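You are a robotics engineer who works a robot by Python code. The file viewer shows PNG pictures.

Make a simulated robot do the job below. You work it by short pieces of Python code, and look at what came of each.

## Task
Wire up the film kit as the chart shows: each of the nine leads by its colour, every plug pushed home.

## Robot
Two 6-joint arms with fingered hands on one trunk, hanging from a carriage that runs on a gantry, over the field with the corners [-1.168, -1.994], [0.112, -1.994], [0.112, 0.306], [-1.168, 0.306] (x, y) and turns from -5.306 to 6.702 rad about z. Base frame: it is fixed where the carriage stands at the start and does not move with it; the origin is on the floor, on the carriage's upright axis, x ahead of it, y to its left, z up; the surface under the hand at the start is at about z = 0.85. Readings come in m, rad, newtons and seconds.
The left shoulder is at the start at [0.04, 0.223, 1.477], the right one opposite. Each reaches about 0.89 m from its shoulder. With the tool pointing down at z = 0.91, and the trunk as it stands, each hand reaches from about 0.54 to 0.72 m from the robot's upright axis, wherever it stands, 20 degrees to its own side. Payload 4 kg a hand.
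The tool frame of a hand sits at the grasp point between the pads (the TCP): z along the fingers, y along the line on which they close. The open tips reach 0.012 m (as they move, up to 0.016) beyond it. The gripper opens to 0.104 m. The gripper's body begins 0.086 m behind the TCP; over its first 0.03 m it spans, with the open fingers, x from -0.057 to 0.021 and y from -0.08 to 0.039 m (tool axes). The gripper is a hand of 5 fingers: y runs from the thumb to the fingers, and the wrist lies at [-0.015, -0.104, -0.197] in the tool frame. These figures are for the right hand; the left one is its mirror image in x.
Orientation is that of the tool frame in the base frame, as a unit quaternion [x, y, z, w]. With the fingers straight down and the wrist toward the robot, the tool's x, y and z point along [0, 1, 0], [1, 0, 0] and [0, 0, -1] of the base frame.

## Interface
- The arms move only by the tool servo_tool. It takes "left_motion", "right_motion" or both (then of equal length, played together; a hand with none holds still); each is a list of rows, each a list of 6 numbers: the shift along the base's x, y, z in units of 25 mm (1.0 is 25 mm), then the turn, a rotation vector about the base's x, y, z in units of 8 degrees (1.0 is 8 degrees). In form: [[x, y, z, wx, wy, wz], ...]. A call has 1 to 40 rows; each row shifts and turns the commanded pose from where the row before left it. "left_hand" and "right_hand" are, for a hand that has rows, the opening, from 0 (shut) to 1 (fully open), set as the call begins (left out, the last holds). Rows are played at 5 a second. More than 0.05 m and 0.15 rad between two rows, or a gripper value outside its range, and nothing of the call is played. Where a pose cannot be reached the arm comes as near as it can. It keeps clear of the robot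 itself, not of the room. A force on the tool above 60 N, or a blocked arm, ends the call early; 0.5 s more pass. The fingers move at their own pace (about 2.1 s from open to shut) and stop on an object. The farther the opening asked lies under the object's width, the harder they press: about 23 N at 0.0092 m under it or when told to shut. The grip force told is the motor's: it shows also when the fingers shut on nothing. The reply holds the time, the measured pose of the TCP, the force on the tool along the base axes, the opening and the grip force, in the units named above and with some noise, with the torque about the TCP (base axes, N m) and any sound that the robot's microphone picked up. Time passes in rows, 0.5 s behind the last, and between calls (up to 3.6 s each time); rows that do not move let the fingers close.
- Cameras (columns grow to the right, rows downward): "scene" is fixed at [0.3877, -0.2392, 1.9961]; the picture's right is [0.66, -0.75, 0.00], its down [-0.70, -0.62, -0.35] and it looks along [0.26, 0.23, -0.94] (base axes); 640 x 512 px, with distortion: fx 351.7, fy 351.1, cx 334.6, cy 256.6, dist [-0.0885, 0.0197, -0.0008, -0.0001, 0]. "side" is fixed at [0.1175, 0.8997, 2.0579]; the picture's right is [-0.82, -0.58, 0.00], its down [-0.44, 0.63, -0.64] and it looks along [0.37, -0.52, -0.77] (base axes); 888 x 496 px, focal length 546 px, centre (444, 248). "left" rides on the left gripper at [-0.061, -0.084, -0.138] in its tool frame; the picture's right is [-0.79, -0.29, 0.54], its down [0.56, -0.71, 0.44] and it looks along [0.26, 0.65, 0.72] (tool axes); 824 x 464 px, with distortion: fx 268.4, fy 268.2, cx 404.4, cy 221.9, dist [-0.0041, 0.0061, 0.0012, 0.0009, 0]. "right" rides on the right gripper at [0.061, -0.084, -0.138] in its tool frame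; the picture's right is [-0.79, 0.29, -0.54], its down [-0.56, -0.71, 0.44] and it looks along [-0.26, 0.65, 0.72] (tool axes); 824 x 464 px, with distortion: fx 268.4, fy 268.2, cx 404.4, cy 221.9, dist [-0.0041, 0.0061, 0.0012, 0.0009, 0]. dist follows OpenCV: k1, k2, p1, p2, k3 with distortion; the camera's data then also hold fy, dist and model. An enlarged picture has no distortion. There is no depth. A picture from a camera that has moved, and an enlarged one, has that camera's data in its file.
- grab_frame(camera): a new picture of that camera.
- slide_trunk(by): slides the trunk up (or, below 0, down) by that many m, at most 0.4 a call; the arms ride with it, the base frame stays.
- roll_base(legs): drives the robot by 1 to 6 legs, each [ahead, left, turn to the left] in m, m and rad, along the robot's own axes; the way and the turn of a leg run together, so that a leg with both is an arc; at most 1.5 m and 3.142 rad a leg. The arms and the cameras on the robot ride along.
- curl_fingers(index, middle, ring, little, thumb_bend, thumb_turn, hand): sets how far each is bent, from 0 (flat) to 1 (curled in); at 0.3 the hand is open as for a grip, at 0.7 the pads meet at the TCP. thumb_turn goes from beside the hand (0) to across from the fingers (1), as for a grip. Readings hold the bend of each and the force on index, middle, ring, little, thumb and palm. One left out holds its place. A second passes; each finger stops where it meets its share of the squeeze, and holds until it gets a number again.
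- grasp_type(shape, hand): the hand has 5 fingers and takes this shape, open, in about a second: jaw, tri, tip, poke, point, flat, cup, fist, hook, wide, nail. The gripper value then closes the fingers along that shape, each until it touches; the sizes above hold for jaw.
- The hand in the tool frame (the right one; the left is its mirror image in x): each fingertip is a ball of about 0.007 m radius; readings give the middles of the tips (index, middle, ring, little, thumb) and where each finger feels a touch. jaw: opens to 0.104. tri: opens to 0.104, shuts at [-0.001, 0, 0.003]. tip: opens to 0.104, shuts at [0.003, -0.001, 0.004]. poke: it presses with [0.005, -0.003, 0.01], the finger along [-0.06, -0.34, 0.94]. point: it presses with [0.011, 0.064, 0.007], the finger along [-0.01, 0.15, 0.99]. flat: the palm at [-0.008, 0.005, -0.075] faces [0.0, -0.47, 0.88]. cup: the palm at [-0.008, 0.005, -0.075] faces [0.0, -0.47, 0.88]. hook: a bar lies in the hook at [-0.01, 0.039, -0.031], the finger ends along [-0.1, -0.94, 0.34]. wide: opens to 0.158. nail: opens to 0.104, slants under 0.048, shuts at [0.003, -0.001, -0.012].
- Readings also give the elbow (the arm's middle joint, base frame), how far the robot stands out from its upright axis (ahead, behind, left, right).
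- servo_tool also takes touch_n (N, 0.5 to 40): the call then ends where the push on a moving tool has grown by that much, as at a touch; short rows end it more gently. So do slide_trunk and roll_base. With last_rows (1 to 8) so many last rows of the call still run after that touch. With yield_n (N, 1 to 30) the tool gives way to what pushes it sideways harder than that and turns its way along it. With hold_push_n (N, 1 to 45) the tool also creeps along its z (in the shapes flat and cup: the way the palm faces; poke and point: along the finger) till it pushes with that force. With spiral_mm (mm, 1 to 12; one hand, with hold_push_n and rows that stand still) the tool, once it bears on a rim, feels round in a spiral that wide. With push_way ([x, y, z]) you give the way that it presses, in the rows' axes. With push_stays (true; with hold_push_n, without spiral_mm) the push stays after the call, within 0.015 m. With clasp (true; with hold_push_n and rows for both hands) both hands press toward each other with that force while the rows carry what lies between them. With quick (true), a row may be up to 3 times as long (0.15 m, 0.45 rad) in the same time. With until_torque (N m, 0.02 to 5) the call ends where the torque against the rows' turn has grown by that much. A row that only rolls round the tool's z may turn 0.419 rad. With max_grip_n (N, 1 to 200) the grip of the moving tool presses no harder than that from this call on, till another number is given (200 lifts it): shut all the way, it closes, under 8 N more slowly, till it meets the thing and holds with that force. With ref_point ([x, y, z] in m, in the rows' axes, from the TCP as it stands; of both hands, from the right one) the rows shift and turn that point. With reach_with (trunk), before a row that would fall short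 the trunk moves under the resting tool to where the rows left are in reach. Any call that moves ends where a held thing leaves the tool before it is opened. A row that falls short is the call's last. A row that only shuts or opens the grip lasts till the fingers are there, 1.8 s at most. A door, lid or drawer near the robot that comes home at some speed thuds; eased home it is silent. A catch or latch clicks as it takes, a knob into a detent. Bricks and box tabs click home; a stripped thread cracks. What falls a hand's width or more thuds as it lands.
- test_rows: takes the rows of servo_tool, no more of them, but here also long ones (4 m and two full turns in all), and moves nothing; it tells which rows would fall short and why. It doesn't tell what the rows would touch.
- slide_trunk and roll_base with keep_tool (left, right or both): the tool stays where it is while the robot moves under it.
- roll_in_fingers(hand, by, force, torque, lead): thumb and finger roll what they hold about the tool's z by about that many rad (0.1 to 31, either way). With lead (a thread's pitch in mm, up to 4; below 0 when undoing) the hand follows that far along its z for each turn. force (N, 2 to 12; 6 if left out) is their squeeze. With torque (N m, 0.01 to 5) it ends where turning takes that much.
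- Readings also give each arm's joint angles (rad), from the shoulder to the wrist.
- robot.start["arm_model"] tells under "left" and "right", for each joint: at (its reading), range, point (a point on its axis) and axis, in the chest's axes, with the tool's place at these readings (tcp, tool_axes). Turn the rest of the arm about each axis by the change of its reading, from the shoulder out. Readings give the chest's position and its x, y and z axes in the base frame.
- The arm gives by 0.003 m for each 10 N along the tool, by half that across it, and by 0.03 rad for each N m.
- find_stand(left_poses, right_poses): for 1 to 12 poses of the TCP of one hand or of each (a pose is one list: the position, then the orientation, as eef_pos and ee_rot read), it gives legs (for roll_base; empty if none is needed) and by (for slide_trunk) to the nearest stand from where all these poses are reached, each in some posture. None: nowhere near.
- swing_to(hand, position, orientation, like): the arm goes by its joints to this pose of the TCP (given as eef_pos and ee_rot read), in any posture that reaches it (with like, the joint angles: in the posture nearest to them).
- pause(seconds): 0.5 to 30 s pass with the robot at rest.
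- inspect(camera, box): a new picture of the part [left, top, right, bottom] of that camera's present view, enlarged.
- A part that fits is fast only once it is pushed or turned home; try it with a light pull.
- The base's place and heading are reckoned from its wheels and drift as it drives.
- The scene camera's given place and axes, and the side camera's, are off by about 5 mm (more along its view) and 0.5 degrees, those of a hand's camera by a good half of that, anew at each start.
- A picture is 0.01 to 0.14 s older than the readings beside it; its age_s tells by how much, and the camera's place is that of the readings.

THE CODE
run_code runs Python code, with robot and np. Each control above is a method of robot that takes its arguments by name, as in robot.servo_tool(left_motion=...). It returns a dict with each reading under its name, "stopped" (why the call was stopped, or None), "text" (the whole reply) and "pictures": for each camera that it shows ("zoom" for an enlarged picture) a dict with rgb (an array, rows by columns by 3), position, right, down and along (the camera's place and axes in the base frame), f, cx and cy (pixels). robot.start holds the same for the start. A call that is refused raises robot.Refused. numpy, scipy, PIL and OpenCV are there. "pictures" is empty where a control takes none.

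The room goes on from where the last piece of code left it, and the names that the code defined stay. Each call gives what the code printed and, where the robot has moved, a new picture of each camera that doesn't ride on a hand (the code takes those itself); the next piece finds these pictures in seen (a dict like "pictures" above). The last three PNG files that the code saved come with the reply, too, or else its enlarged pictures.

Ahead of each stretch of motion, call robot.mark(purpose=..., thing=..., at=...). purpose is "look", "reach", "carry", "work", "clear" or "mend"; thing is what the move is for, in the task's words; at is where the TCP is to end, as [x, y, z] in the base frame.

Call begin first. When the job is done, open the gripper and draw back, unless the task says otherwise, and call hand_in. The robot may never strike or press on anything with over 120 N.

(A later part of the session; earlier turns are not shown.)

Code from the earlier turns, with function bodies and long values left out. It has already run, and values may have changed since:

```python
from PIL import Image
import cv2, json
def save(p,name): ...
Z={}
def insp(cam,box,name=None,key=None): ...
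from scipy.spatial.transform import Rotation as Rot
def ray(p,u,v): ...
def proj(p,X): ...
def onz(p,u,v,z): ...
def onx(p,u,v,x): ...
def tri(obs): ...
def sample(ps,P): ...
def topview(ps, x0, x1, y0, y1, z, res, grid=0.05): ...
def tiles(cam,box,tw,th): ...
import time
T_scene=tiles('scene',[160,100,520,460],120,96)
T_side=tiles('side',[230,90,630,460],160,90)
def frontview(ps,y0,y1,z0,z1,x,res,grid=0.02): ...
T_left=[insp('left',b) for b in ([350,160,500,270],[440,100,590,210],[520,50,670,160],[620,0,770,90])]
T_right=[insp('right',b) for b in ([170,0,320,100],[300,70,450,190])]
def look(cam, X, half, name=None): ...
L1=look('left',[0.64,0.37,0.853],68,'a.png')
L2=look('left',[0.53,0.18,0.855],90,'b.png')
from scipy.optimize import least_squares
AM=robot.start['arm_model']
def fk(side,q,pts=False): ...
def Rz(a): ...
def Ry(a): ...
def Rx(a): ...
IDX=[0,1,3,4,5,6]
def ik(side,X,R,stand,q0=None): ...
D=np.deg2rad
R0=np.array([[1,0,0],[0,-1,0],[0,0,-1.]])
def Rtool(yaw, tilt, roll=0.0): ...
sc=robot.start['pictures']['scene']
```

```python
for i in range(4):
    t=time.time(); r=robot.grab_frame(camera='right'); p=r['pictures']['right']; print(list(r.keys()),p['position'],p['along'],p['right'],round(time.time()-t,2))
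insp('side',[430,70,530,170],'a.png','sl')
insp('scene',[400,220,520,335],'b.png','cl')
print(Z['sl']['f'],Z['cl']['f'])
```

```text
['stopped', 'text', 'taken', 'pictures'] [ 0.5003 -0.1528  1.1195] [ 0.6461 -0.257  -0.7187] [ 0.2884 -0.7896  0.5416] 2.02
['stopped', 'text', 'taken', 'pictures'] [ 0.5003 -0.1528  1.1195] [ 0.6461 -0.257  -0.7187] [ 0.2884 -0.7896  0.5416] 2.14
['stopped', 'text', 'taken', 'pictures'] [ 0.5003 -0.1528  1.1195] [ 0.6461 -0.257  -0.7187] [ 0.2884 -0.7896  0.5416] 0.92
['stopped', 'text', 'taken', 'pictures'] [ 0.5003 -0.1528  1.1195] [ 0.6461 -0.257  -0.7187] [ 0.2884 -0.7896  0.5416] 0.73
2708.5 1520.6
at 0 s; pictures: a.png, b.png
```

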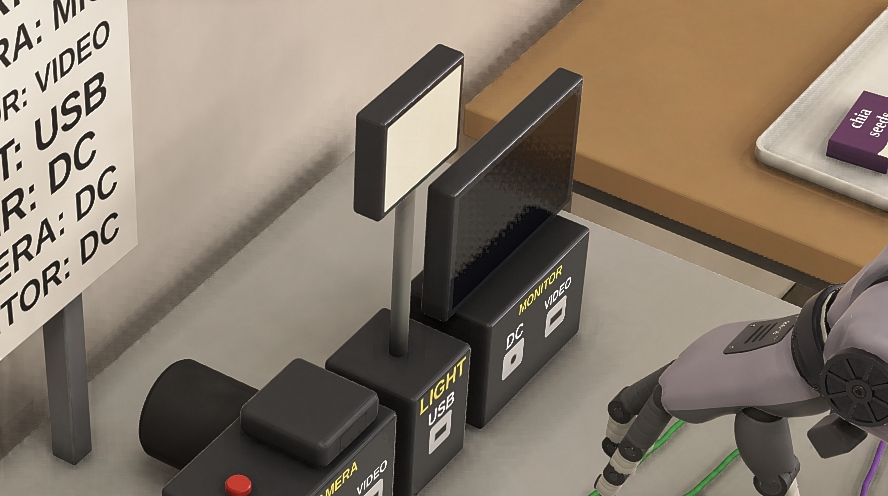

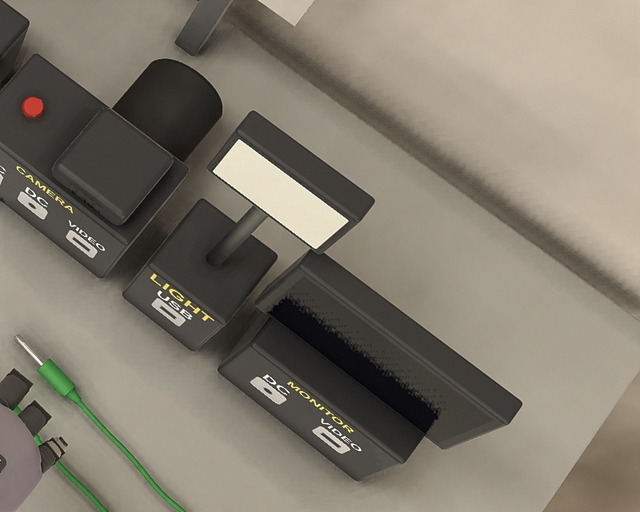

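```python
sl,cl=Z['sl'],Z['cl']
print('light top L',tri([(sl,387,126),(cl,240,139)]))
print('light top R',tri([(sl,461,65),(cl,350,221)]))
print('light bot L',tri([(sl,384,212),(cl,212,172)]))
print('mon top R',tri([(sl,582,78),(cl,508,420)]))
print('mon bot L',tri([(sl,447,318),(cl,268,314)]))
print('pole',tri([(sl,400,352),(cl,217,259)]))
print('vf',tri([(sl,322,447),(cl,58,172)]))
Lr=[L1,L2]
a=topview([L2],0.44,0.70,0.12,0.26,0.857,0.0002,0.01)
Image.fromarray(np.rot90(a)).save('a.png')
Rg=look('right',[0.705,-0.23,0.857],68)
Image.fromarray(topview([Rg],0.66,0.75,-0.29,-0.17,0.857,0.0001,0.01)).save('b.png')
Image.fromarray(topview([L1],0.65,0.75,0.41,0.52,0.857,0.0001,0.01)).save('c.png')
```

```text
light top L (array([ 0.8342857 , -0.23266414,  1.13286863]), [0.0, 0.0])
light top R (array([ 0.83515867, -0.3127814 ,  1.13014666]), [0.4, 0.4])
light bot L (array([ 0.8337262, -0.2318917,  1.0737881]), [0.2, 0.2])
mon top R (array([ 0.83748685, -0.47050516,  1.03511974]), [1.5, 1.5])
mon bot L (array([ 0.83999267, -0.32451376,  0.93173634]), [0.1, 0.1])
pole (array([ 0.84518523, -0.27307588,  0.93679965]), [2.1, 2.1])
vf (array([ 0.81646038, -0.14663108,  0.95918816]), [0.8, 0.8])
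at 0 s; pictures: a.png, b.png, c.png
```

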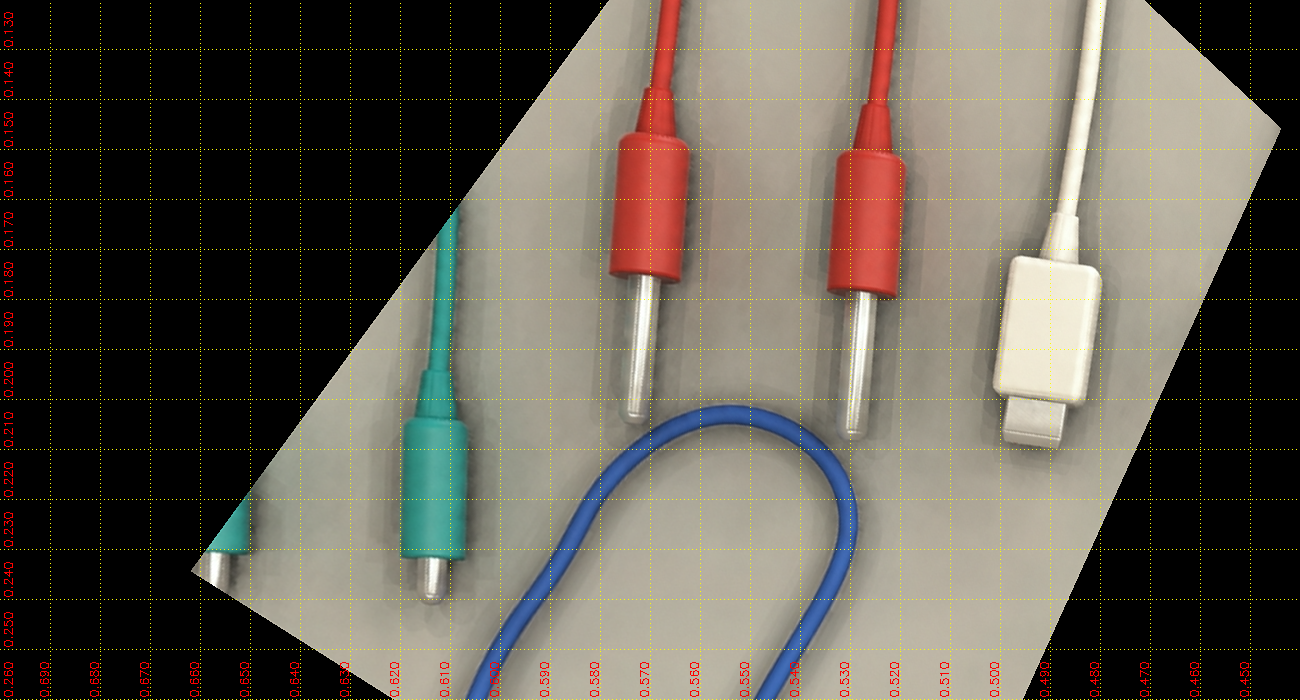

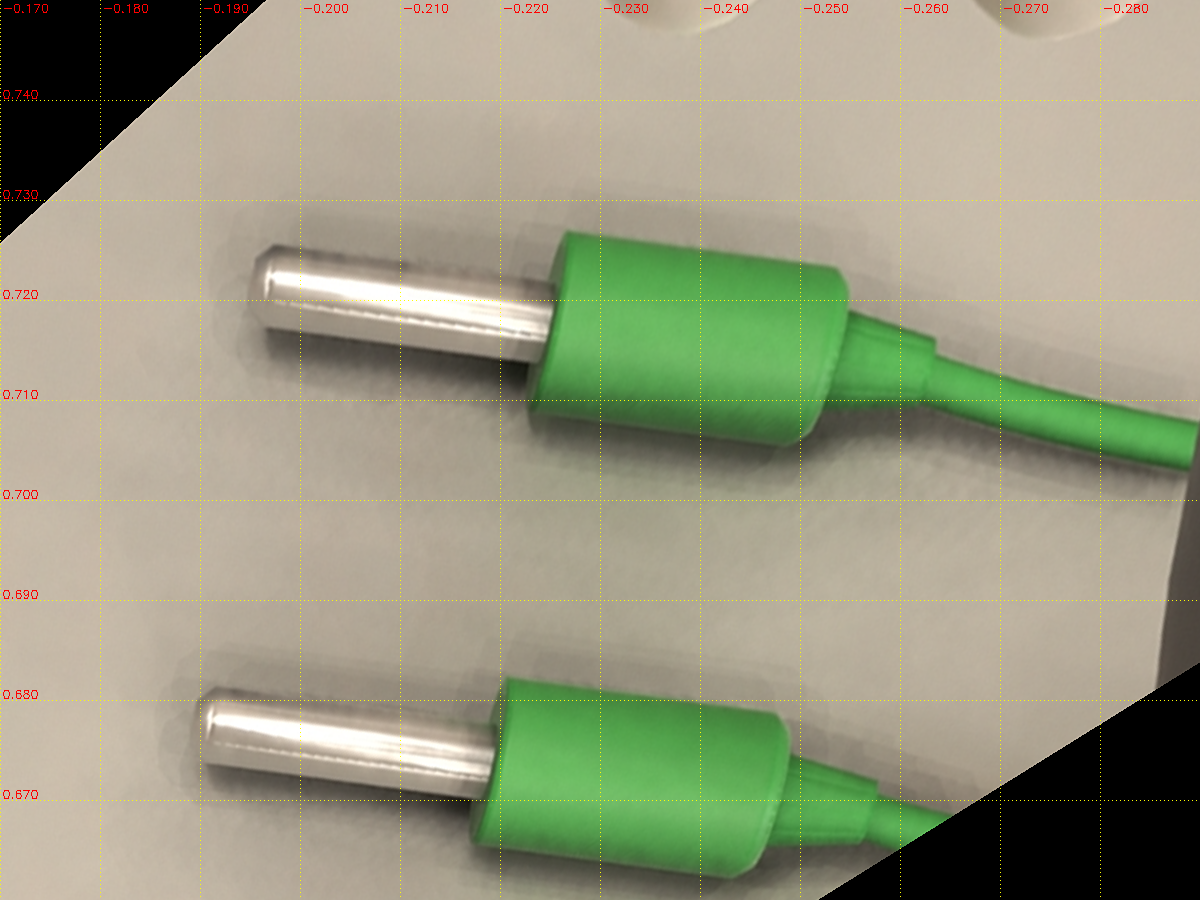

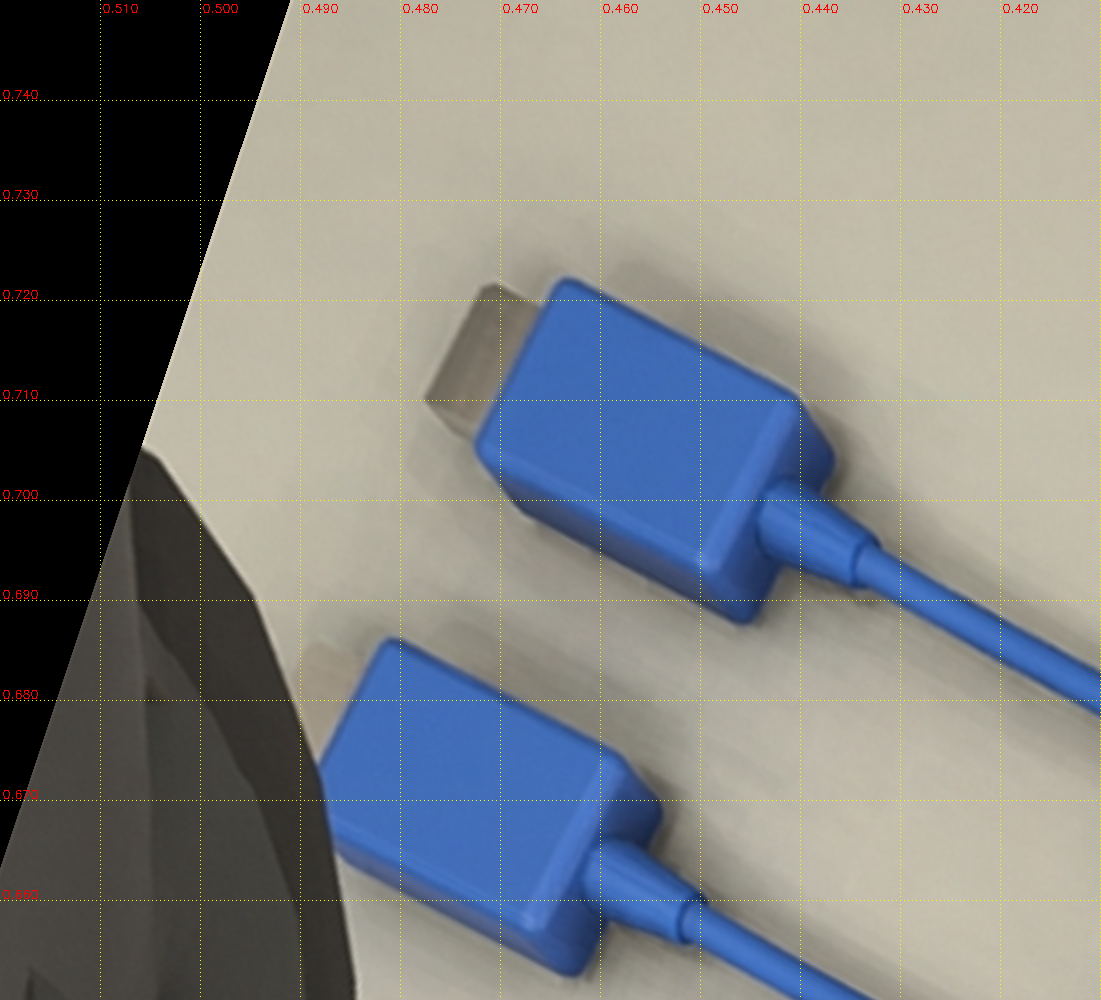

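```python
from scipy import ndimage as ndi
SN=['MIC1','MIC2','MIC3','IN1','IN2','IN3','MOUT','MDC','DC1','DC2','DC3','PUSB','CMIC','CDC','CVID','LUSB','MONDC','MONVID']
SY0=dict(zip(SN,[0.573,0.497,0.421,0.345,0.302,0.259,0.209,0.164,0.099,0.057,0.015,-0.030,-0.101,-0.144,-0.191,-0.272,-0.362,-0.417]))
def find_socket(p,X0,half=0.02,res=0.0001,dbg=None):
    # returns pixel (u,v) of the hole's middle, found in a view rectified on the plane x=X0[0]
    n=int(2*half/res); ys=X0[1]+half-res*np.arange(n); zs=X0[2]+half-res*np.arange(n)
    P=np.stack([np.full((n,n),X0[0]),0*zs[:,None]+ys[None],zs[:,None]+0*ys[None]],-1)
    im=sample([p],P); g=cv2.GaussianBlur(im.min(2).astype(np.float32),(0,0),1.5)
    if dbg is not None: dbg.append(im)
    valid=im.max(2)>0
    if valid.mean()<0.3: return None
    hi=np.percentile(g[valid],92); lo=np.percentile(g[valid],8)
    if hi-lo<40: return None
    lab,k=ndi.label((g<(hi+lo)/2)); best=None
    for i in range(1,k+1):
        m=lab==i; a=m.sum()*res*res*1e6
        if a<8 or a>130: continue
        if m[0].any() or m[-1].any() or m[:,0].any() or m[:,-1].any(): continue
        ring=ndi.binary_dilation(m,iterations=int(0.003/res))&~ndi.binary_dilation(m,iterations=int(0.0012/res))
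        if (g[ring]>(hi+lo)/2).mean()<0.97: continue
        r_,c_=ndi.center_of_mass(m); d=np.hypot(r_-n/2,c_-n/2)
        if best is None or d<best[0]: best=(d,r_,c_,a)
    if best is None: return None
    X=np.array([X0[0],X0[1]+half-res*best[2],X0[2]+half-res*best[1]])
    return proj(p,X),X,best[3]
def best_tile(T,X):
    b=None
    for p in T:
        u,v=proj(p,np.array(X)); h,w=p['rgb'].shape[:2]; m=min(u,w-u,v,h-v)
        if m>8 and (b is None or m>b[0]): b=(m,p)
    return b[1] if b else None
OBS=[]
for cam,T,z in (('scene',T_scene,0.886),('side',T_side,0.883),('left',T_left,0.876),('right',T_right,0.885)):
    for s in SN:
        X0=[0.81,SY0[s],z]; p=best_tile(T,X0)
        if p is None: continue
        f=find_socket(p,X0,res=0.0002)
        if f: OBS.append((cam,s,p,f[0])); print(cam,s,np.round(f[1],4),round(f[2],1))
```

```text
scene MIC1 [0.81   0.5785 0.8848] 47.5
scene MIC2 [0.81   0.5022 0.8851] 48.7
scene MIC3 [0.81   0.4259 0.8858] 47.6
scene IN1 [0.81   0.3497 0.8863] 47.4
scene IN2 [0.81   0.3065 0.8858] 47.3
scene IN3 [0.81   0.2629 0.8861] 47.4
scene MOUT [0.81   0.2134 0.8862] 18.7
scene MDC [0.81   0.1679 0.8864] 36.8
scene DC1 [0.81   0.1032 0.8866] 36.4
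scene DC2 [0.81   0.0608 0.8868] 37.1
scene DC3 [0.81   0.0185 0.887 ] 37.0
scene PUSB [ 0.81   -0.0269  0.8872] 80.5
scene CMIC [ 0.81   -0.0987  0.8879] 18.0
scene CDC [ 0.81   -0.1418  0.888 ] 37.1
scene CVID [ 0.81   -0.1893  0.8878] 90.8
scene LUSB [ 0.81   -0.2708  0.8882] 80.8
scene MONDC [ 0.81   -0.361   0.8886] 36.4
scene MONVID [ 0.81   -0.4162  0.8889] 90.9
side MIC1 [0.81   0.5657 0.8805] 46.0
side MIC2 [0.81   0.4904 0.881 ] 45.6
side MIC3 [0.81   0.4152 0.8814] 45.6
side IN1 [0.81   0.34   0.8819] 45.0
side IN2 [0.81   0.2969 0.8822] 45.7
side IN3 [0.81   0.2539 0.8824] 46.2
side MOUT [0.81   0.2049 0.8827] 17.8
side MDC [0.81   0.1599 0.8829] 35.6
side DC1 [0.81   0.0959 0.8833] 35.3
side DC2 [0.81   0.0539 0.8835] 35.9
side DC3 [0.81   0.012  0.8837] 35.5
side PUSB [ 0.81   -0.0329  0.884 ] 79.0
side CMIC [ 0.81   -0.1037  0.8845] 18.2
side CDC [ 0.81   -0.1466  0.8847] 36.3
side CVID [ 0.81   -0.1934  0.8851] 91.9
side LUSB [ 0.81   -0.2741  0.8856] 78.6
side MONDC [ 0.81   -0.3636  0.8861] 36.0
side MONVID [ 0.81   -0.4183  0.8864] 91.2
left MIC2 [0.81   0.4983 0.8744] 47.3
left MIC3 [0.81   0.4214 0.8747] 47.0
left IN1 [0.81   0.3448 0.875 ] 47.3
left IN2 [0.81   0.3008 0.8751] 47.0
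left IN3 [0.81   0.2569 0.8753] 47.3
left MOUT [0.81   0.2068 0.8754] 18.0
left MDC [0.81   0.1609 0.8755] 36.4
left DC1 [0.81   0.0956 0.8757] 36.5
left DC2 [0.81   0.0528 0.8759] 36.9
left DC3 [0.81   0.01   0.8761] 36.5
left PUSB [ 0.81   -0.0359  0.8763] 81.9
left CMIC [ 0.81   -0.1081  0.8765] 18.0
left CDC [ 0.81   -0.1519  0.8767] 36.7
left CVID [ 0.81   -0.1997  0.8769] 93.7
right DC2 [0.81   0.064  0.8851] 37.3
right DC3 [0.81   0.0209 0.8848] 37.2
right PUSB [ 0.81   -0.0254  0.8846] 82.2
right CMIC [ 0.81   -0.0985  0.8843] 18.0
right CDC [ 0.81   -0.1429  0.884 ] 37.4
right CVID [ 0.81   -0.1914  0.8839] 94.4
at 0 s; pictures: none, as the robot has not moved
```

```python
def colmask(im,col):
    hsv=cv2.cvtColor(im,cv2.COLOR_RGB2HSV).astype(int); h,s,v=hsv[...,0],hsv[...,1],hsv[...,2]
    if col=='red': return ((h<=5)|(h>=175))&(s>130)&(v>50)
    if col=='orange': return (h>=7)&(h<=17)&(s>140)&(v>70)
    if col=='yellow': return (h>=19)&(h<=32)&(s>115)&(v>70)
    if col=='green': return (h>=48)&(h<=72)&(s>75)&(v>40)
    if col=='teal': return (h>=78)&(h<=96)&(s>75)&(v>40)
    if col=='blue': return (h>=102)&(h<=118)&(s>100)&(v>40)
    if col=='purple': return (h>=128)&(h<=150)&(s>85)&(v>40)
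    if col=='pink': return ((h>=160)|(h<=2))&(s>50)&(s<150)&(v>120)
def body_centroid(p,X0,col,half=0.024,res=0.0002):
    im=topview([p],X0[0]-half,X0[0]+half,X0[1]-half,X0[1]+half,X0[2],res,0)
    m=colmask(im,col).astype(np.uint8); m=ndi.binary_fill_holes(m).astype(np.uint8)
    k=int(0.0105/res)|1; m=cv2.morphologyEx(m,cv2.MORPH_OPEN,cv2.getStructuringElement(cv2.MORPH_ELLIPSE,(k,k)))
    lab,n=ndi.label(m)
    if n==0: return None
    cs=ndi.center_of_mass(m,lab,range(1,n+1)); c=min(cs,key=lambda c:np.hypot(c[0]-half/res,c[1]-half/res))
    X=np.array([X0[0]+half-res*c[0],X0[1]+half-res*c[1],X0[2]]); return proj(p,X),X
PL0={'green1':(0.724,-0.24),'green2':(0.68,-0.235),'red1':(0.576,0.163),'red2':(0.532,0.165),'teal2':(0.62,0.218),'blue1':(0.714,0.462),'yellow2':(0.445,0.57),'pink1':(0.58,0.53),'pink2':(0.538,0.513),'orange1':(0.58,-0.29)}
OB2=[]
for nm,xy in PL0.items():
    X0=np.r_[xy,0.857]
    for cam,T in (('scene',T_scene),('side',T_side),('left',[L1,L2]),('right',[Rg])):
        if nm=='green2' and cam!='right': continue
        p=best_tile(T,X0)
        if p is None: continue
        f=body_centroid(p,X0,nm[:-1])
        if f: OB2.append((cam,nm,p,f[0])); print(nm,cam,np.round(f[1],4))
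cams=['scene','side','left','right']
def corr(p,d):
    q=dict(p); R=Rot.from_rotvec(d[3:]).as_matrix(); q['position']=np.array(p['position'])+d[:3]
    for k in('right','down','along'): q[k]=R@np.array(p[k])
    return q
PN=[n for n in PL0 if sum(o[1]==n for o in OB2)>=2]
def res_(v):
    dc=v[:24].reshape(4,6); xs,zs,k,zt=v[24:28]; ys=v[28:46]; pp=v[46:].reshape(-1,2); r=[]
    for cam,s,p,uv in OBS:
        y=ys[SN.index(s)]; X=np.array([xs+k*y,y,zs]); q=corr(p,dc[cams.index(cam)])
        r+=list((proj(q,X)-uv)*np.linalg.norm(X-q['position'])/q['f']/0.0002)
    for cam,s,p,uv in OB2:
        if s not in PN: continue
        X=np.r_[pp[PN.index(s)],zt]; q=corr(p,dc[cams.index(cam)])
        r+=list((proj(q,X)-uv)*np.linalg.norm(X-q['position'])/q['f']/0.0005)
    for i,c in enumerate(cams):
        sp,sr=(0.004,D(0.4)) if i<2 else (0.0022,D(0.3))
        r+=list(dc[i,:3]/sp)+list(dc[i,3:]/sr)
    return np.array(r)
v0=np.r_[np.zeros(24),0.81,0.885,0,0.857,[SY0[s] for s in SN],np.array([PL0[n] for n in PN]).ravel()]
sol=least_squares(res_,v0,loss='soft_l1',x_scale=0.001); v=sol.x
np.set_printoptions(suppress=True,linewidth=160)
print(np.round(v[:24].reshape(4,6)*1000,1)); print('xs,zs,k,zplug',v[24:28]); print(dict(zip(SN,np.round(v[28:46],4)))); print(dict(zip(PN,np.round(v[46:].reshape(-1,2),4).tolist())))
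print(np.sqrt(np.mean(sol.fun**2)), np.sqrt(np.diag(np.linalg.inv(sol.jac.T@sol.jac)))[24:29])
DC=dict(zip(cams,v[:24].reshape(4,6))); SOCK={s:np.array([v[24]+v[26]*y,y,v[25]]) for s,y in zip(SN,v[28:46])}
```

```text
green1 scene [ 0.7239 -0.2391  0.857 ]
green1 side [ 0.7223 -0.241   0.857 ]
green1 right [ 0.7159 -0.2405  0.857 ]
green2 right [ 0.672  -0.2345  0.857 ]
red1 scene [0.577  0.1632 0.857 ]
red1 side [0.5757 0.1592 0.857 ]
red1 left [0.57   0.1605 0.857 ]
red2 scene [0.5328 0.1663 0.857 ]
red2 side [0.5319 0.1623 0.857 ]
red2 left [0.5266 0.1638 0.857 ]
teal2 scene [0.6209 0.2202 0.857 ]
teal2 side [0.6192 0.2164 0.857 ]
teal2 left [0.6132 0.2167 0.857 ]
blue1 scene [0.7142 0.4617 0.857 ]
blue1 side [0.7113 0.4574 0.857 ]
blue1 left [0.7049 0.4542 0.857 ]
yellow2 scene [0.4443 0.5703 0.857 ]
yellow2 side [0.4434 0.5635 0.857 ]
pink1 scene [0.5771 0.5306 0.857 ]
pink1 side [0.5769 0.5234 0.857 ]
pink2 scene [0.5378 0.5122 0.857 ]
pink2 side [0.5378 0.5056 0.857 ]
orange1 scene [ 0.5796 -0.2861  0.857 ]
orange1 side [ 0.5786 -0.2867  0.857 ]
[[-1.1  4.3 -3.1 -4.4  4.2 -3. ]
 [-3.9  1.8 -1.9 -1.1 -2.2 -3.9]
 [-0.1 -0.5  4.9  0.8 -0.6 -2.1]
 [ 1.5 -1.  -0.8 -3.3  0.5  2.1]]
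xs,zs,k,zplug [ 0.80162488  0.89042678 -0.00018356  0.85863009]
{'MIC1': np.float64(0.5664), 'MIC2': np.float64(0.4915), 'MIC3': np.float64(0.4167), 'IN1': np.float64(0.3418), 'IN2': np.float64(0.2989), 'IN3': np.float64(0.256), 'MOUT': np.float64(0.2071), 'MDC': np.float64(0.1622), 'DC1': np.float64(0.0983), 'DC2': np.float64(0.0564), 'DC3': np.float64(0.0145), 'PUSB': np.float64(-0.0305), 'CMIC': np.float64(-0.1014), 'CDC': np.float64(-0.1443), 'CVID': np.float64(-0.1913), 'LUSB': np.float64(-0.2723), 'MONDC': np.float64(-0.3621), 'MONVID': np.float64(-0.4171)}
{'green1': [0.7159, -0.2412], 'red1': [0.571, 0.1593], 'red2': [0.5273, 0.1627], 'teal2': [0.6147, 0.2158], 'blue1': [0.7078, 0.4552], 'yellow2': [0.4404, 0.5635], 'pink1': [0.5727, 0.5232], 'pink2': [0.5337, 0.5054], 'orange1': [0.5725, -0.287]}
0.4352194147122446 [0.00247077 0.00301609 0.00304985 0.00307734 0.00241467]
at 0 s; pictures: none, as the robot has not moved
```

```python
sc=corr(robot.start['pictures']['scene'],DC['scene']); sd=corr(robot.start['pictures']['side'],DC['side'])
print('cup top',tri([(sc,204,77),(sd,107,455)]))
print('table corner',tri([(sc,247,92),(sd,143,399)]))
insp('scene',[0,20,240,212],'a.png','nb')
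PLUG={'green1':(0.716,-0.241,83),'green2':(0.672,-0.235,83),'teal1':(0.659,0.216,90),'teal2':(0.615,0.216,90),'red1':(0.571,0.159,86),'red2':(0.527,0.163,86),
'white1':(0.491,0.185,86),'white2':(0.447,0.191,86),'blue1':(0.708,0.455,62),'blue2':(0.672,0.473,62),'pink1':(0.573,0.523,113),'pink2':(0.534,0.505,113),
'yellow1':(0.484,0.561,88),'yellow2':(0.440,0.5635,88),'orange1':(0.5725,-0.287,85),'orange2':(0.545,-0.262,57),'purple1':(0.478,-0.27,117),'purple2':(0.452,-0.243,110)}
TILT=D(22)
def feas(X,R,st,q0):
    q,e,mg=ik('right',X,R,st,q0)
    if e>1e-3: return -1
    _,_,P=fk('right',q,True)
    if P[3][2]+st[3]<0.98: return -1
    return min(mg,q[3]-0.35)
import itertools,time
t=time.time()
stands=[(bx,by,h,cz) for bx in (0.11,-0.05) for by in (0.3,0.15,0.0) for h in (0,15,30,45) for cz in (1.33,1.42)]
F={}
for s in stands:
    st=(s[0],s[1],D(s[2]),s[3])
    for n,(x,y,a) in PLUG.items():
        F[s,n]=min(feas([x,y,z],Rtool(D(a),TILT),st,[0.4,0.2,0,1.3,0,-1.2,0.3]) for z in (0.862,0.95))
    for n in SN:
        rl=D(20) if n.startswith('MIC') else 0
        F[s,n]=min(feas(SOCK[n]-[dx,0,0],Rtool(0,TILT,rl),st,[0.6,0,0,1.2,-0.6,-1.4,1.8]) for dx in (0.01,0.08))
print(time.time()-t)
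for s in stands:
    print(s,' '.join(n[:2]+n[-1] for n in PLUG if F[s,n]>0.08),'|',' '.join(n for n in SN if F[s,n]>0.08))
```

```text
cup top (array([0.93384925, 0.98269723, 0.89744049]), [7.5, 7.5])
table corner (array([1.04391708, 0.85895478, 0.80872531]), [6.3, 6.3])
267.74784660339355
(0.11, 0.3, 0, 1.33) gr1 gr2 re1 or1 pu1 | DC2 DC3 PUSB CMIC CDC CVID
(0.11, 0.3, 0, 1.42) te1 re1 re2 or1 or2 pu1 pu2 | 
(0.11, 0.3, 15, 1.33) gr1 te1 te2 re1 | MOUT MDC DC1 DC2 DC3 PUSB CMIC CDC CVID LUSB
(0.11, 0.3, 15, 1.42) gr2 te1 te2 re1 re2 wh1 wh2 | MDC DC1 DC2 DC3 PUSB CMIC CDC CVID
(0.11, 0.3, 30, 1.33) te1 te2 re1 | MIC3 IN1 IN2 IN3 MOUT MDC DC1 DC2 DC3 PUSB CMIC CDC CVID MONDC
(0.11, 0.3, 30, 1.42) te1 te2 re1 re2 wh1 wh2 | MIC3 IN2 IN3 MOUT MDC DC1 DC2 DC3 PUSB CMIC CDC CVID LUSB
(0.11, 0.3, 45, 1.33) bl1 bl2 | MIC1 MIC2 MIC3 IN1 IN2 DC1 DC2
(0.11, 0.3, 45, 1.42) te1 te2 bl1 bl2 pi1 | MIC2 MIC3 IN1 IN2 IN3 MOUT MDC DC1 DC2 DC3 PUSB
(0.11, 0.15, 0, 1.33) gr1 gr2 or1 or2 | CMIC CDC CVID LUSB MONDC
(0.11, 0.15, 0, 1.42) gr1 gr2 or1 or2 pu1 pu2 | 
(0.11, 0.15, 15, 1.33) gr1 | DC2 DC3 PUSB CMIC CDC CVID LUSB MONDC MONVID
(0.11, 0.15, 15, 1.42) gr1 gr2 | DC3 PUSB CMIC CDC CVID LUSB MONDC
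(0.11, 0.15, 30, 1.33) te1 re1 | MOUT MDC DC1 DC2 DC3 PUSB CMIC CDC CVID LUSB
(0.11, 0.15, 30, 1.42) te1 te2 re1 | MDC DC1 DC2 DC3 PUSB CMIC CDC CVID LUSB MONDC MONVID
(0.11, 0.15, 45, 1.33) te1 te2 bl1 | MIC3 IN2 IN3 MOUT MDC PUSB CMIC
(0.11, 0.15, 45, 1.42) te1 te2 re1 re2 bl1 | IN3 MOUT MDC DC1 DC2 DC3 PUSB CMIC CDC CVID
(0.11, 0.0, 0, 1.33) gr1 gr2 or1 or2 pu1 pu2 | LUSB MONDC MONVID
(0.11, 0.0, 0, 1.42) gr1 gr2 or1 or2 pu1 pu2 | 
(0.11, 0.0, 15, 1.33) gr1 gr2 or2 | CMIC CDC CVID LUSB MONDC MONVID
(0.11, 0.0, 15, 1.42) gr1 gr2 or1 or2 pu1 pu2 | CDC CVID LUSB MONDC MONVID
(0.11, 0.0, 30, 1.33)  | DC2 DC3 PUSB CMIC CDC CVID LUSB MONDC MONVID
(0.11, 0.0, 30, 1.42) gr1 gr2 or2 | DC3 PUSB CMIC CDC CVID LUSB MONDC MONVID
(0.11, 0.0, 45, 1.33) te1 | MDC DC1 DC2 DC3 CVID
(0.11, 0.0, 45, 1.42) te1 te2 | DC1 DC2 DC3 PUSB CMIC CDC CVID LUSB MONDC
(-0.05, 0.3, 0, 1.33) te1 te2 re1 re2 wh1 or2 pu2 | 
(-0.05, 0.3, 0, 1.42) te2 re1 re2 wh1 wh2 | 
(-0.05, 0.3, 15, 1.33) te1 te2 re1 re2 wh1 wh2 or2 pu2 | 
(-0.05, 0.3, 15, 1.42) te1 te2 re1 re2 wh1 wh2 or2 | 
(-0.05, 0.3, 30, 1.33) te1 te2 re1 re2 wh1 wh2 bl1 bl2 pi1 pi2 | 
(-0.05, 0.3, 30, 1.42) te1 te2 re1 re2 wh1 wh2 pi1 pi2 | 
(-0.05, 0.3, 45, 1.33) bl1 bl2 pi1 pi2 | MOUT MDC DC1 DC2 DC3 PUSB CMIC
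(-0.05, 0.3, 45, 1.42) te1 te2 re1 wh1 wh2 bl1 bl2 pi1 pi2 ye1 | 
(-0.05, 0.15, 0, 1.33) or1 or2 pu1 pu2 | 
(-0.05, 0.15, 0, 1.42) or2 pu1 pu2 | 
(-0.05, 0.15, 15, 1.33) gr2 te1 te2 re1 or1 or2 pu1 | 
(-0.05, 0.15, 15, 1.42) te2 re1 re2 or1 or2 pu1 pu2 | 
(-0.05, 0.15, 30, 1.33) gr1 gr2 te1 te2 re1 re2 wh1 wh2 | 
(-0.05, 0.15, 30, 1.42) gr2 te1 te2 re1 re2 wh1 wh2 | 
(-0.05, 0.15, 45, 1.33) te1 te2 re1 re2 wh1 wh2 pi1 pi2 | DC2 DC3 PUSB CMIC CDC CVID LUSB
(-0.05, 0.15, 45, 1.42) gr2 te1 te2 re1 re2 wh1 wh2 pi2 | 
(-0.05, 0.0, 0, 1.33) gr2 or1 or2 pu1 pu2 | 
(-0.05, 0.0, 0, 1.42) or1 or2 pu1 pu2 | 
(-0.05, 0.0, 15, 1.33) gr1 gr2 or1 or2 pu1 pu2 | 
(-0.05, 0.0, 15, 1.42) gr2 or1 or2 pu1 pu2 | 
(-0.05, 0.0, 30, 1.33) gr1 gr2 te1 te2 re1 | 
(-0.05, 0.0, 30, 1.42) gr1 gr2 te2 re1 re2 or1 or2 | 
(-0.05, 0.0, 45, 1.33) te1 te2 re1 re2 wh1 | CMIC CDC CVID LUSB MONDC MONVID
(-0.05, 0.0, 45, 1.42) gr1 gr2 te1 te2 re1 re2 wh1 wh2 |
at 0 s; pictures: a.png
```

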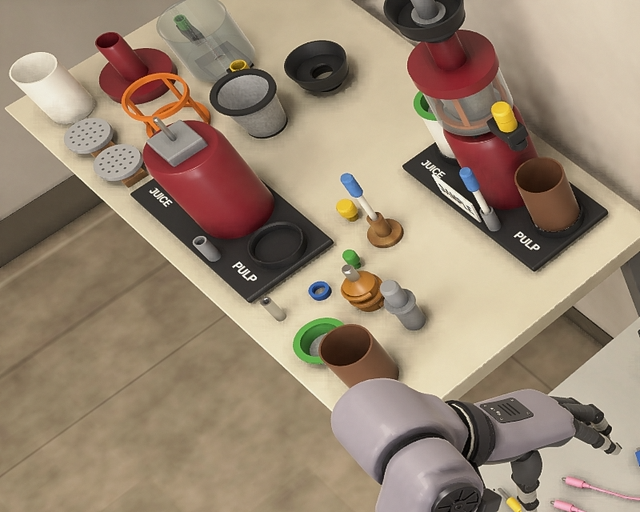

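```python
robot.mark(purpose='reach',thing='green lead, first plug',at=[0.716,-0.241,0.862])
r=robot.grasp_type(shape='tip',hand='right'); print(r['text']); LAST=r
p=robot.grab_frame(camera='right')['pictures']['right']; save(p,'a.png')
look('side',[0.585,-0.23,1.03],70,'b.png')
look('scene',[0.585,-0.23,1.03],60,'c.png')
```

```text
time_s: 0.9
left_eef_pos: [0.5208, 0.3209, 1.1763]
left_ee_rot: [0.707, 0.707, -0.001, 0.0]
left_force: [-0.5, -0.5, -0.3]
left_torque: [0.02, -0.02, -0.01]
left_width: 0.1038
left_gripper_force: 0.0
left_shape: jaw
left_bend: [0.3, 0.3, 0.3, 0.3, 0.3, 0.98]
left_finger forces: [0.0, 0.0, 0.0, 0.1, 0.0, 0.0]
left_fingertips: [[-0.0116, 0.0575, 0.0026], [0.0107, 0.0587, 0.0035], [0.0316, 0.0593, 0.0], [0.0545, 0.0547, -0.0179], [0.0002, -0.0592, 0.0021]]
left_joint angles: [0.328, 0.227, 0.0, 2.056, 0.218, -1.728, 0.106]
left_elbow: [0.1755, 0.2999, 1.169]
right_eef_pos: [0.5852, -0.2125, 0.9822]
right_ee_rot: [0.708, 0.707, 0.0, 0.0]
right_force: [0.2, 0.3, 0.1]
right_torque: [0.0, -0.02, 0.01]
right_width: 0.0989
right_gripper_force: 0.1
right_shape: tip
right_bend: [0.32, 0.9, 0.92, 0.92, 0.3, 0.98]
right_finger forces: [0.0, 0.0, 0.0, 0.0, 0.1, 0.1]
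right_fingertips: [[0.0111, 0.0563, 0.0028], [-0.0101, -0.004, -0.0425], [-0.0255, -0.0067, -0.05], [-0.0419, -0.0095, -0.0548], [-0.0004, -0.059, 0.0023]]
right_joint angles: [0.3, -0.136, 0.0, 1.422, -0.147, -1.077, 0.023]
right_elbow: [0.1696, -0.1762, 1.1591]
trunk travel left (down, up): [-0.65, 0.15]
robot x, y, heading: [0.0007, 0.0004, 0.003]
stands out: [0.651, 0.094, 0.384, 0.286]
chest position: [-0.0007, -0.0008, 1.4767]
chest axes: [[1.0, 0.0, 0.0], [0.0, 1.0, 0.0], [0.0, 0.0, 1.0]]
at 1 s; pictures: scene, side, a.png, b.png, c.png
```

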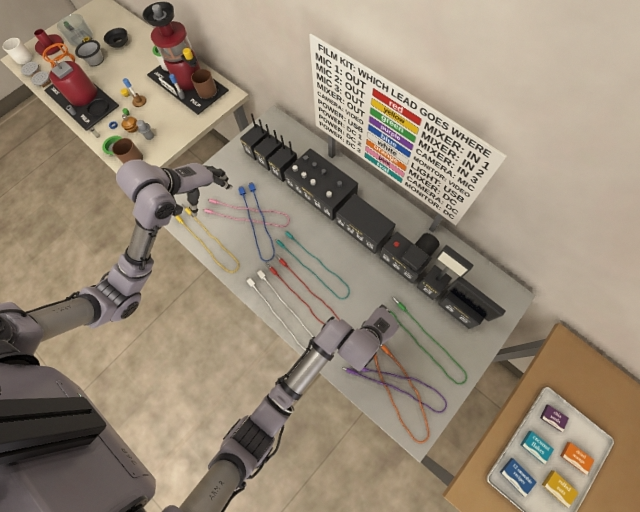

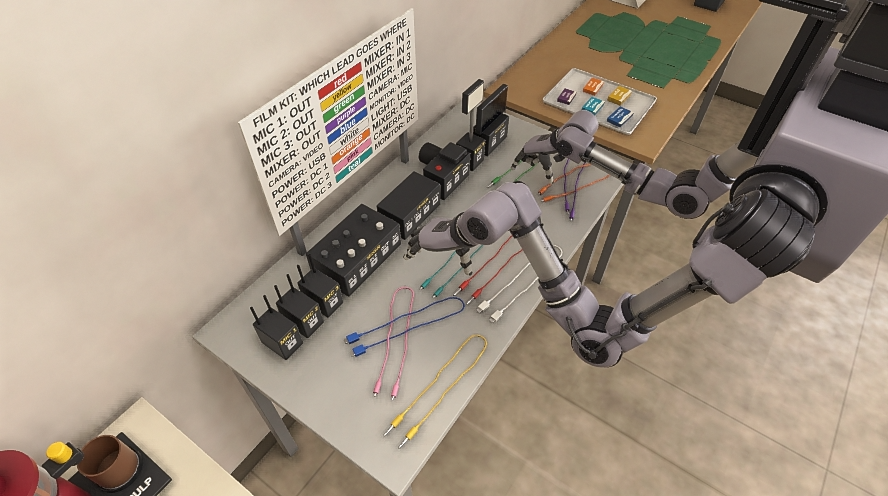

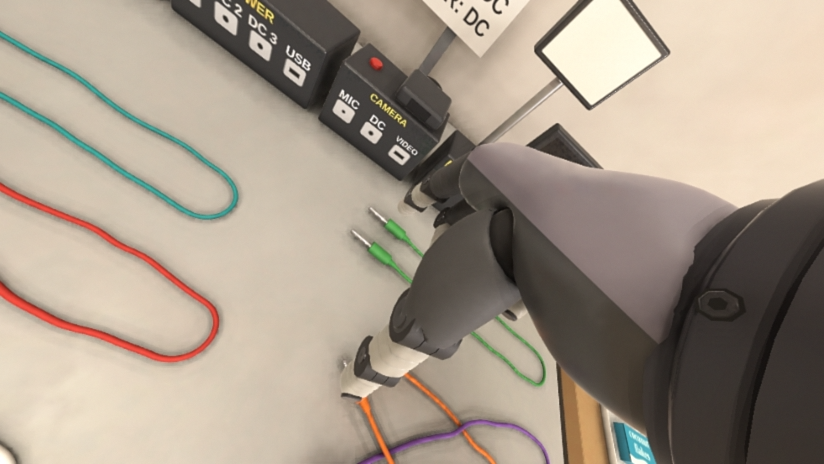

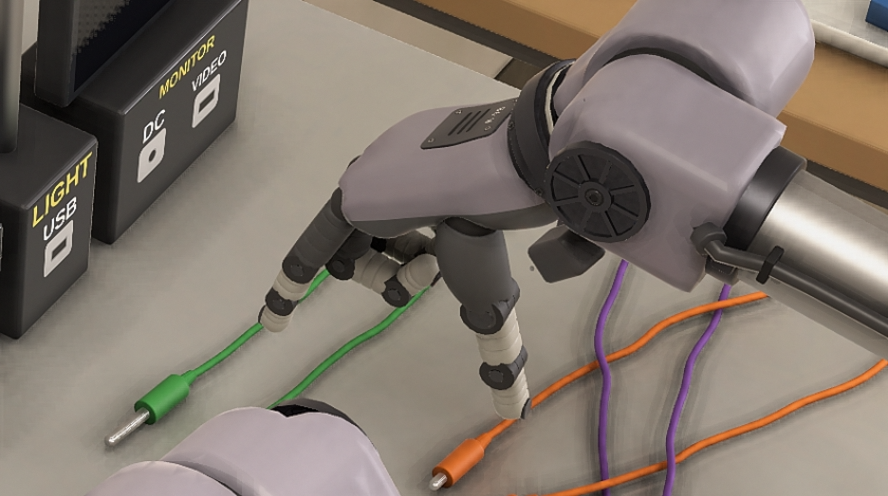

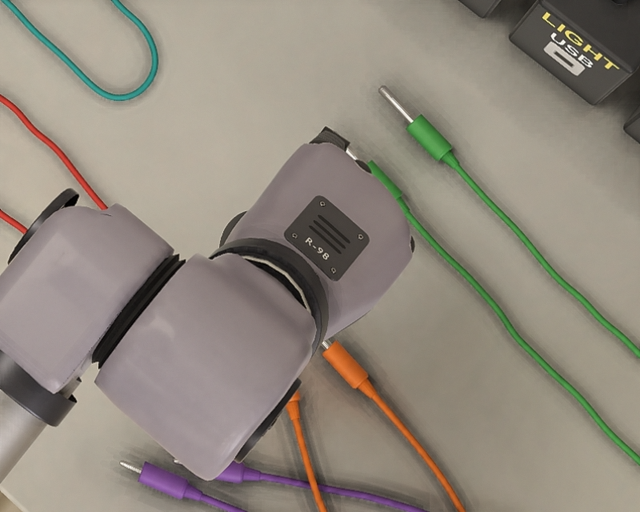

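```python
_m=AM['right']; _ax=np.array(_m['axis'],float); _pt=np.array(_m['point'],float); _at=np.array(_m['at'])
_lo=np.array([_m['range'][i][0] for i in IDX]); _hi=np.array([_m['range'][i][1] for i in IDX])
def _K(a): return np.array([[0,-a[2],a[1]],[a[2],0,-a[0]],[-a[1],a[0],0]])
_Ks={i:_K(_ax[i]/np.linalg.norm(_ax[i])) for i in IDX}; _K2={i:_Ks[i]@_Ks[i] for i in IDX}; _I=np.eye(3)
_tcp=np.array(_m['tcp']); _ta=np.array(_m['tool_axes']).T
def fkj(v):
    R=_I; t=np.zeros(3); P=np.zeros((6,3)); A=np.zeros((6,3))
    for n,i in enumerate(IDX):
        p=_pt[i]; P[n]=R@p+t; A[n]=R@_ax[i]; d=v[n]-_at[i]
        Ri=_I+np.sin(d)*_Ks[i]+(1-np.cos(d))*_K2[i]; t=t+R@(p-Ri@p); R=R@Ri
    X=R@_tcp+t; return X,R@_ta,P,A
def ikf(X,R,st,v0):
    bx,by,h,cz=st; Xc=Rz(-h)@(np.array(X)-[bx,by,cz]); Rc=Rz(-h)@R; v=np.array(v0,float)
    for it in range(30):
        x,r,P,A=fkj(v); e=np.r_[Xc-x,0.2*cv2.Rodrigues(Rc@r.T)[0].ravel()]; en=np.linalg.norm(e)
        if en<2e-4: break
        J=np.r_[np.cross(A,x-P).T,0.2*A.T]; d=np.linalg.solve(J.T@J+1e-4*np.eye(6),J.T@e)
        d*=min(1,0.5/np.abs(d).max()); v=np.clip(v+d,_lo,_hi)
    mg=min((v-_lo).min(),(_hi-v).min(),v[2]-0.3)
    el=Rz(h)@P[2]+[bx,by,cz]
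    return v,(mg if en<1e-3 else -en*10),el
VP=[0.4,0.2,1.3,0,-1.2,0.3]; VI=[0.6,0,1.2,-0.6,-1.4,1.8]
TILT=D(25); ZP=0.864
def score(st,picks,socks,verbose=False):
    m=9
    for (x,y,a) in picks:
        for z in (ZP,ZP+0.07):
            v,mg,el=ikf([x,y,z],Rtool(D(a),TILT),st,VP); m=min(m,mg,(el[2]-0.97)*10)
            if verbose: print('pick',np.round(v,2),round(mg,2),np.round(el,2))
            if m<0 and not verbose: return m
    for (n,rl) in socks:
        for d in ([-0.012,0,0],[-0.09,0,0.03]):
            v,mg,el=ikf(SOCK[n]+d,Rtool(0,TILT,D(rl)),st,VI); m=min(m,mg,(el[2]-0.97)*10)
            if verbose: print(n,np.round(v,2),round(mg,2),np.round(el,2))
            if m<0 and not verbose: return m
    return m
def search(picks,socks,bxs=(0.105,),bys=(0.3,0.25,0.2,0.15,0.1,0.05,0),hs=range(0,56,5),czs=(1.33,1.37,1.41),n=6):
    out=[]
    for s in itertools.product(bxs,bys,hs,czs):
        out.append((round(score((s[0],s[1],D(s[2]),s[3]),picks,socks),2),s))
    out.sort(reverse=True); return out[:n]
t=time.time()
for rl in (0,10,20): print(rl,search([PLUG['green1']],[('IN3',rl)]))
print(search([PLUG['green1'],(0.67,-0.23,130)],[]))
print(search([],[('IN3',0),('MIC3',10)]))
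print(time.time()-t)
```

```text
0 [(np.float64(0.18), (0.105, 0.25, 30, 1.41)), (np.float64(0.09), (0.105, 0.3, 20, 1.37)), (np.float64(0.09), (0.105, 0.25, 25, 1.41)), (np.float64(0.07), (0.105, 0.25, 35, 1.41)), (np.float64(0.02), (0.105, 0.3, 15, 1.37)), (np.float64(0.02), (0.105, 0.25, 20, 1.37))]
10 [(np.float64(0.21), (0.105, 0.25, 30, 1.41)), (np.float64(0.14), (0.105, 0.2, 30, 1.41)), (np.float64(0.13), (0.105, 0.25, 25, 1.41)), (np.float64(0.11), (0.105, 0.3, 20, 1.37)), (np.float64(0.07), (0.105, 0.25, 35, 1.41)), (np.float64(0.07), (0.105, 0.2, 25, 1.41))]
20 [(np.float64(0.25), (0.105, 0.25, 30, 1.41)), (np.float64(0.17), (0.105, 0.25, 25, 1.41)), (np.float64(0.17), (0.105, 0.2, 30, 1.41)), (np.float64(0.15), (0.105, 0.3, 20, 1.37)), (np.float64(0.09), (0.105, 0.25, 20, 1.41)), (np.float64(0.09), (0.105, 0.2, 25, 1.41))]
[(np.float64(0.85), (0.105, 0.05, 20, 1.41)), (np.float64(0.81), (0.105, 0.1, 20, 1.37)), (np.float64(0.8), (0.105, 0, 20, 1.41)), (np.float64(0.77), (0.105, 0.05, 25, 1.41)), (np.float64(0.76), (0.105, 0, 25, 1.41)), (np.float64(0.74), (0.105, 0.05, 20, 1.37))]
[(np.float64(0.24), (0.105, 0.25, 45, 1.41)), (np.float64(0.23), (0.105, 0.3, 45, 1.41)), (np.float64(0.22), (0.105, 0.3, 40, 1.41)), (np.float64(0.2), (0.105, 0.3, 40, 1.37)), (np.float64(0.18), (0.105, 0.25, 50, 1.41)), (np.float64(0.17), (0.105, 0.3, 50, 1.41))]
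14.216257095336914
at 1 s; pictures: none, as the robot has not moved
```

```python
print(search([PLUG['green1'],(0.67,-0.225,125)],[('IN3',0),('MIC3',15)],bxs=(0.105,),bys=(0.29,0.27,0.25,0.23),hs=(28,31,34,37,40),czs=(1.37,1.39,1.41,1.43)))
LOG=[]
def upd(r):
    global LAST
    LAST=r; LOG.append({k:v for k,v in r.items() if k not in('pictures','text')}); return r
def pose(r=None):
    r=r or LAST; return np.array(r['right_eef_pos'],float),Rot.from_quat(r['right_ee_rot']).as_matrix()
def stand_now():
    b=LAST['robot x, y, heading']; return (b[0],b[1],b[2],LAST['chest position'][2])
def brief(r=None,tag=''):
    r=r or LAST; X,R=pose(r)
    print(tag,'t',r['time_s'],'stop',r['stopped'],'X',np.round(X,4),'F',r['right_force'],'T',r['right_torque'],'w',r['right_width'],'gf',r['right_gripper_force'],'ff',r['right_finger forces'])
    ex=[l for l in r['text'].split('\n') if not l.startswith(('left_','right_','time_s','trunk travel','robot x','stands out','chest'))]
    if ex: print('   ',ex)
def leg_to(x,y,h):
    bx,by,bh,_=stand_now(); th=h-bh; d=Rz(-bh)[:2,:2]@np.array([x-bx,y-by])
    V=np.eye(2) if abs(th)<1e-6 else np.array([[np.sin(th),-(1-np.cos(th))],[1-np.cos(th),np.sin(th)]])/th
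    a=np.linalg.solve(V,d); pts=[]
    for s in np.linspace(0.05,1,20):
        t_=th*s; Vs=np.eye(2) if abs(t_)<1e-6 else np.array([[np.sin(t_),-(1-np.cos(t_))],[1-np.cos(t_),np.sin(t_)]])/t_
        pts.append(np.array([bx,by])+Rz(bh)[:2,:2]@Vs@a*s)
    pts=np.array(pts); print('leg',np.round(a,3),round(th,3),'max x,y',np.round(pts.max(0),3))
    return [float(a[0]),float(a[1]),float(th)]
from scipy.interpolate import PchipInterpolator
def path_rows(keys,vmax=0.035,wmax=0.11,nmin=2,start=None,ease=True):
    # keys: list of (X,R); smooth path through them, eased at both ends
    X0,R0_=start or pose(); Xs=[X0]+[np.array(k[0],float) for k in keys]; Rs=[R0_]+[k[1] for k in keys]
    rv=[np.zeros(3)]
    seg=[max(np.linalg.norm(Xs[i+1]-Xs[i])/vmax,np.linalg.norm(Rot.from_matrix(Rs[i+1]@Rs[i].T).as_rotvec())/wmax,1e-3) for i in range(len(keys))]
    s=np.r_[0,np.cumsum(seg)]
    fx=PchipInterpolator(s,np.array(Xs)) if len(keys)>1 else (lambda u:Xs[0]+np.outer(u/s[-1],Xs[1]-Xs[0]))
    from scipy.spatial.transform import Slerp
    fr=Slerp(s,Rot.from_matrix(np.array(Rs)))
    n=max(nmin,int(np.ceil(s[-1]+(2 if ease else 0))))
    while True:
        w=np.ones(n)
        if ease and n>=4: w[0]=w[-1]=0.35; w[1]=min(w[1],0.8); w[-2]=min(w[-2],0.75)
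        u=np.clip(np.r_[0,np.cumsum(w)]/w.sum()*s[-1],0,s[-1]); PX=fx(u); PR=fr(u).as_matrix()
        dX=np.diff(PX,axis=0); dR=np.array([Rot.from_matrix(PR[i+1]@PR[i].T).as_rotvec() for i in range(n)])
        if np.linalg.norm(dX,axis=1).max()<0.048 and np.linalg.norm(dR,axis=1).max()<0.145: break
        n+=1
    return np.c_[dX/0.025,dR/D(8)].tolist(),PX,PR
def check_path(PX,PR,st=None,v=None):
    st=st or stand_now(); v=np.array(LAST['right_joint angles'])[IDX] if v is None else v; m=9; ez=9
    for X,R in zip(PX,PR):
        v,mg,el=ikf(X,R,st,v); m=min(m,mg); ez=min(ez,el[2])
    return m,ez,v
def go(keys,hand=None,vmax=0.035,wmax=0.11,nmin=2,tag='',ease=True,still=0,**kw):
    rows,PX,PR=path_rows(keys,vmax,wmax,nmin,ease=ease)
    m,ez,v=check_path(PX,PR)
    assert m>-0.001 and ez>0.96,('path',m,ez,v)
    rows+= [[0]*6]*still
    if hand is not None: kw['right_hand']=hand
    r=upd(robot.servo_tool(right_motion=rows,**kw)); X,R=pose()
    brief(r,tag); print('    n',len(rows),'margin',round(m,2),'err mm',np.round((X-keys[-1][0])*1000,1),'deg',np.round(np.rad2deg(Rot.from_matrix(R@keys[-1][1].T).as_rotvec()),2))
    return r
```

```text
[(np.float64(-0.02), (0.105, 0.29, 40, 1.37)), (np.float64(-0.02), (0.105, 0.27, 40, 1.39)), (np.float64(-0.02), (0.105, 0.25, 28, 1.37)), (np.float64(-0.04), (0.105, 0.27, 31, 1.37)), (np.float64(-0.04), (0.105, 0.25, 34, 1.43)), (np.float64(-0.04), (0.105, 0.23, 31, 1.39))]
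at 1 s; pictures: none, as the robot has not moved
```

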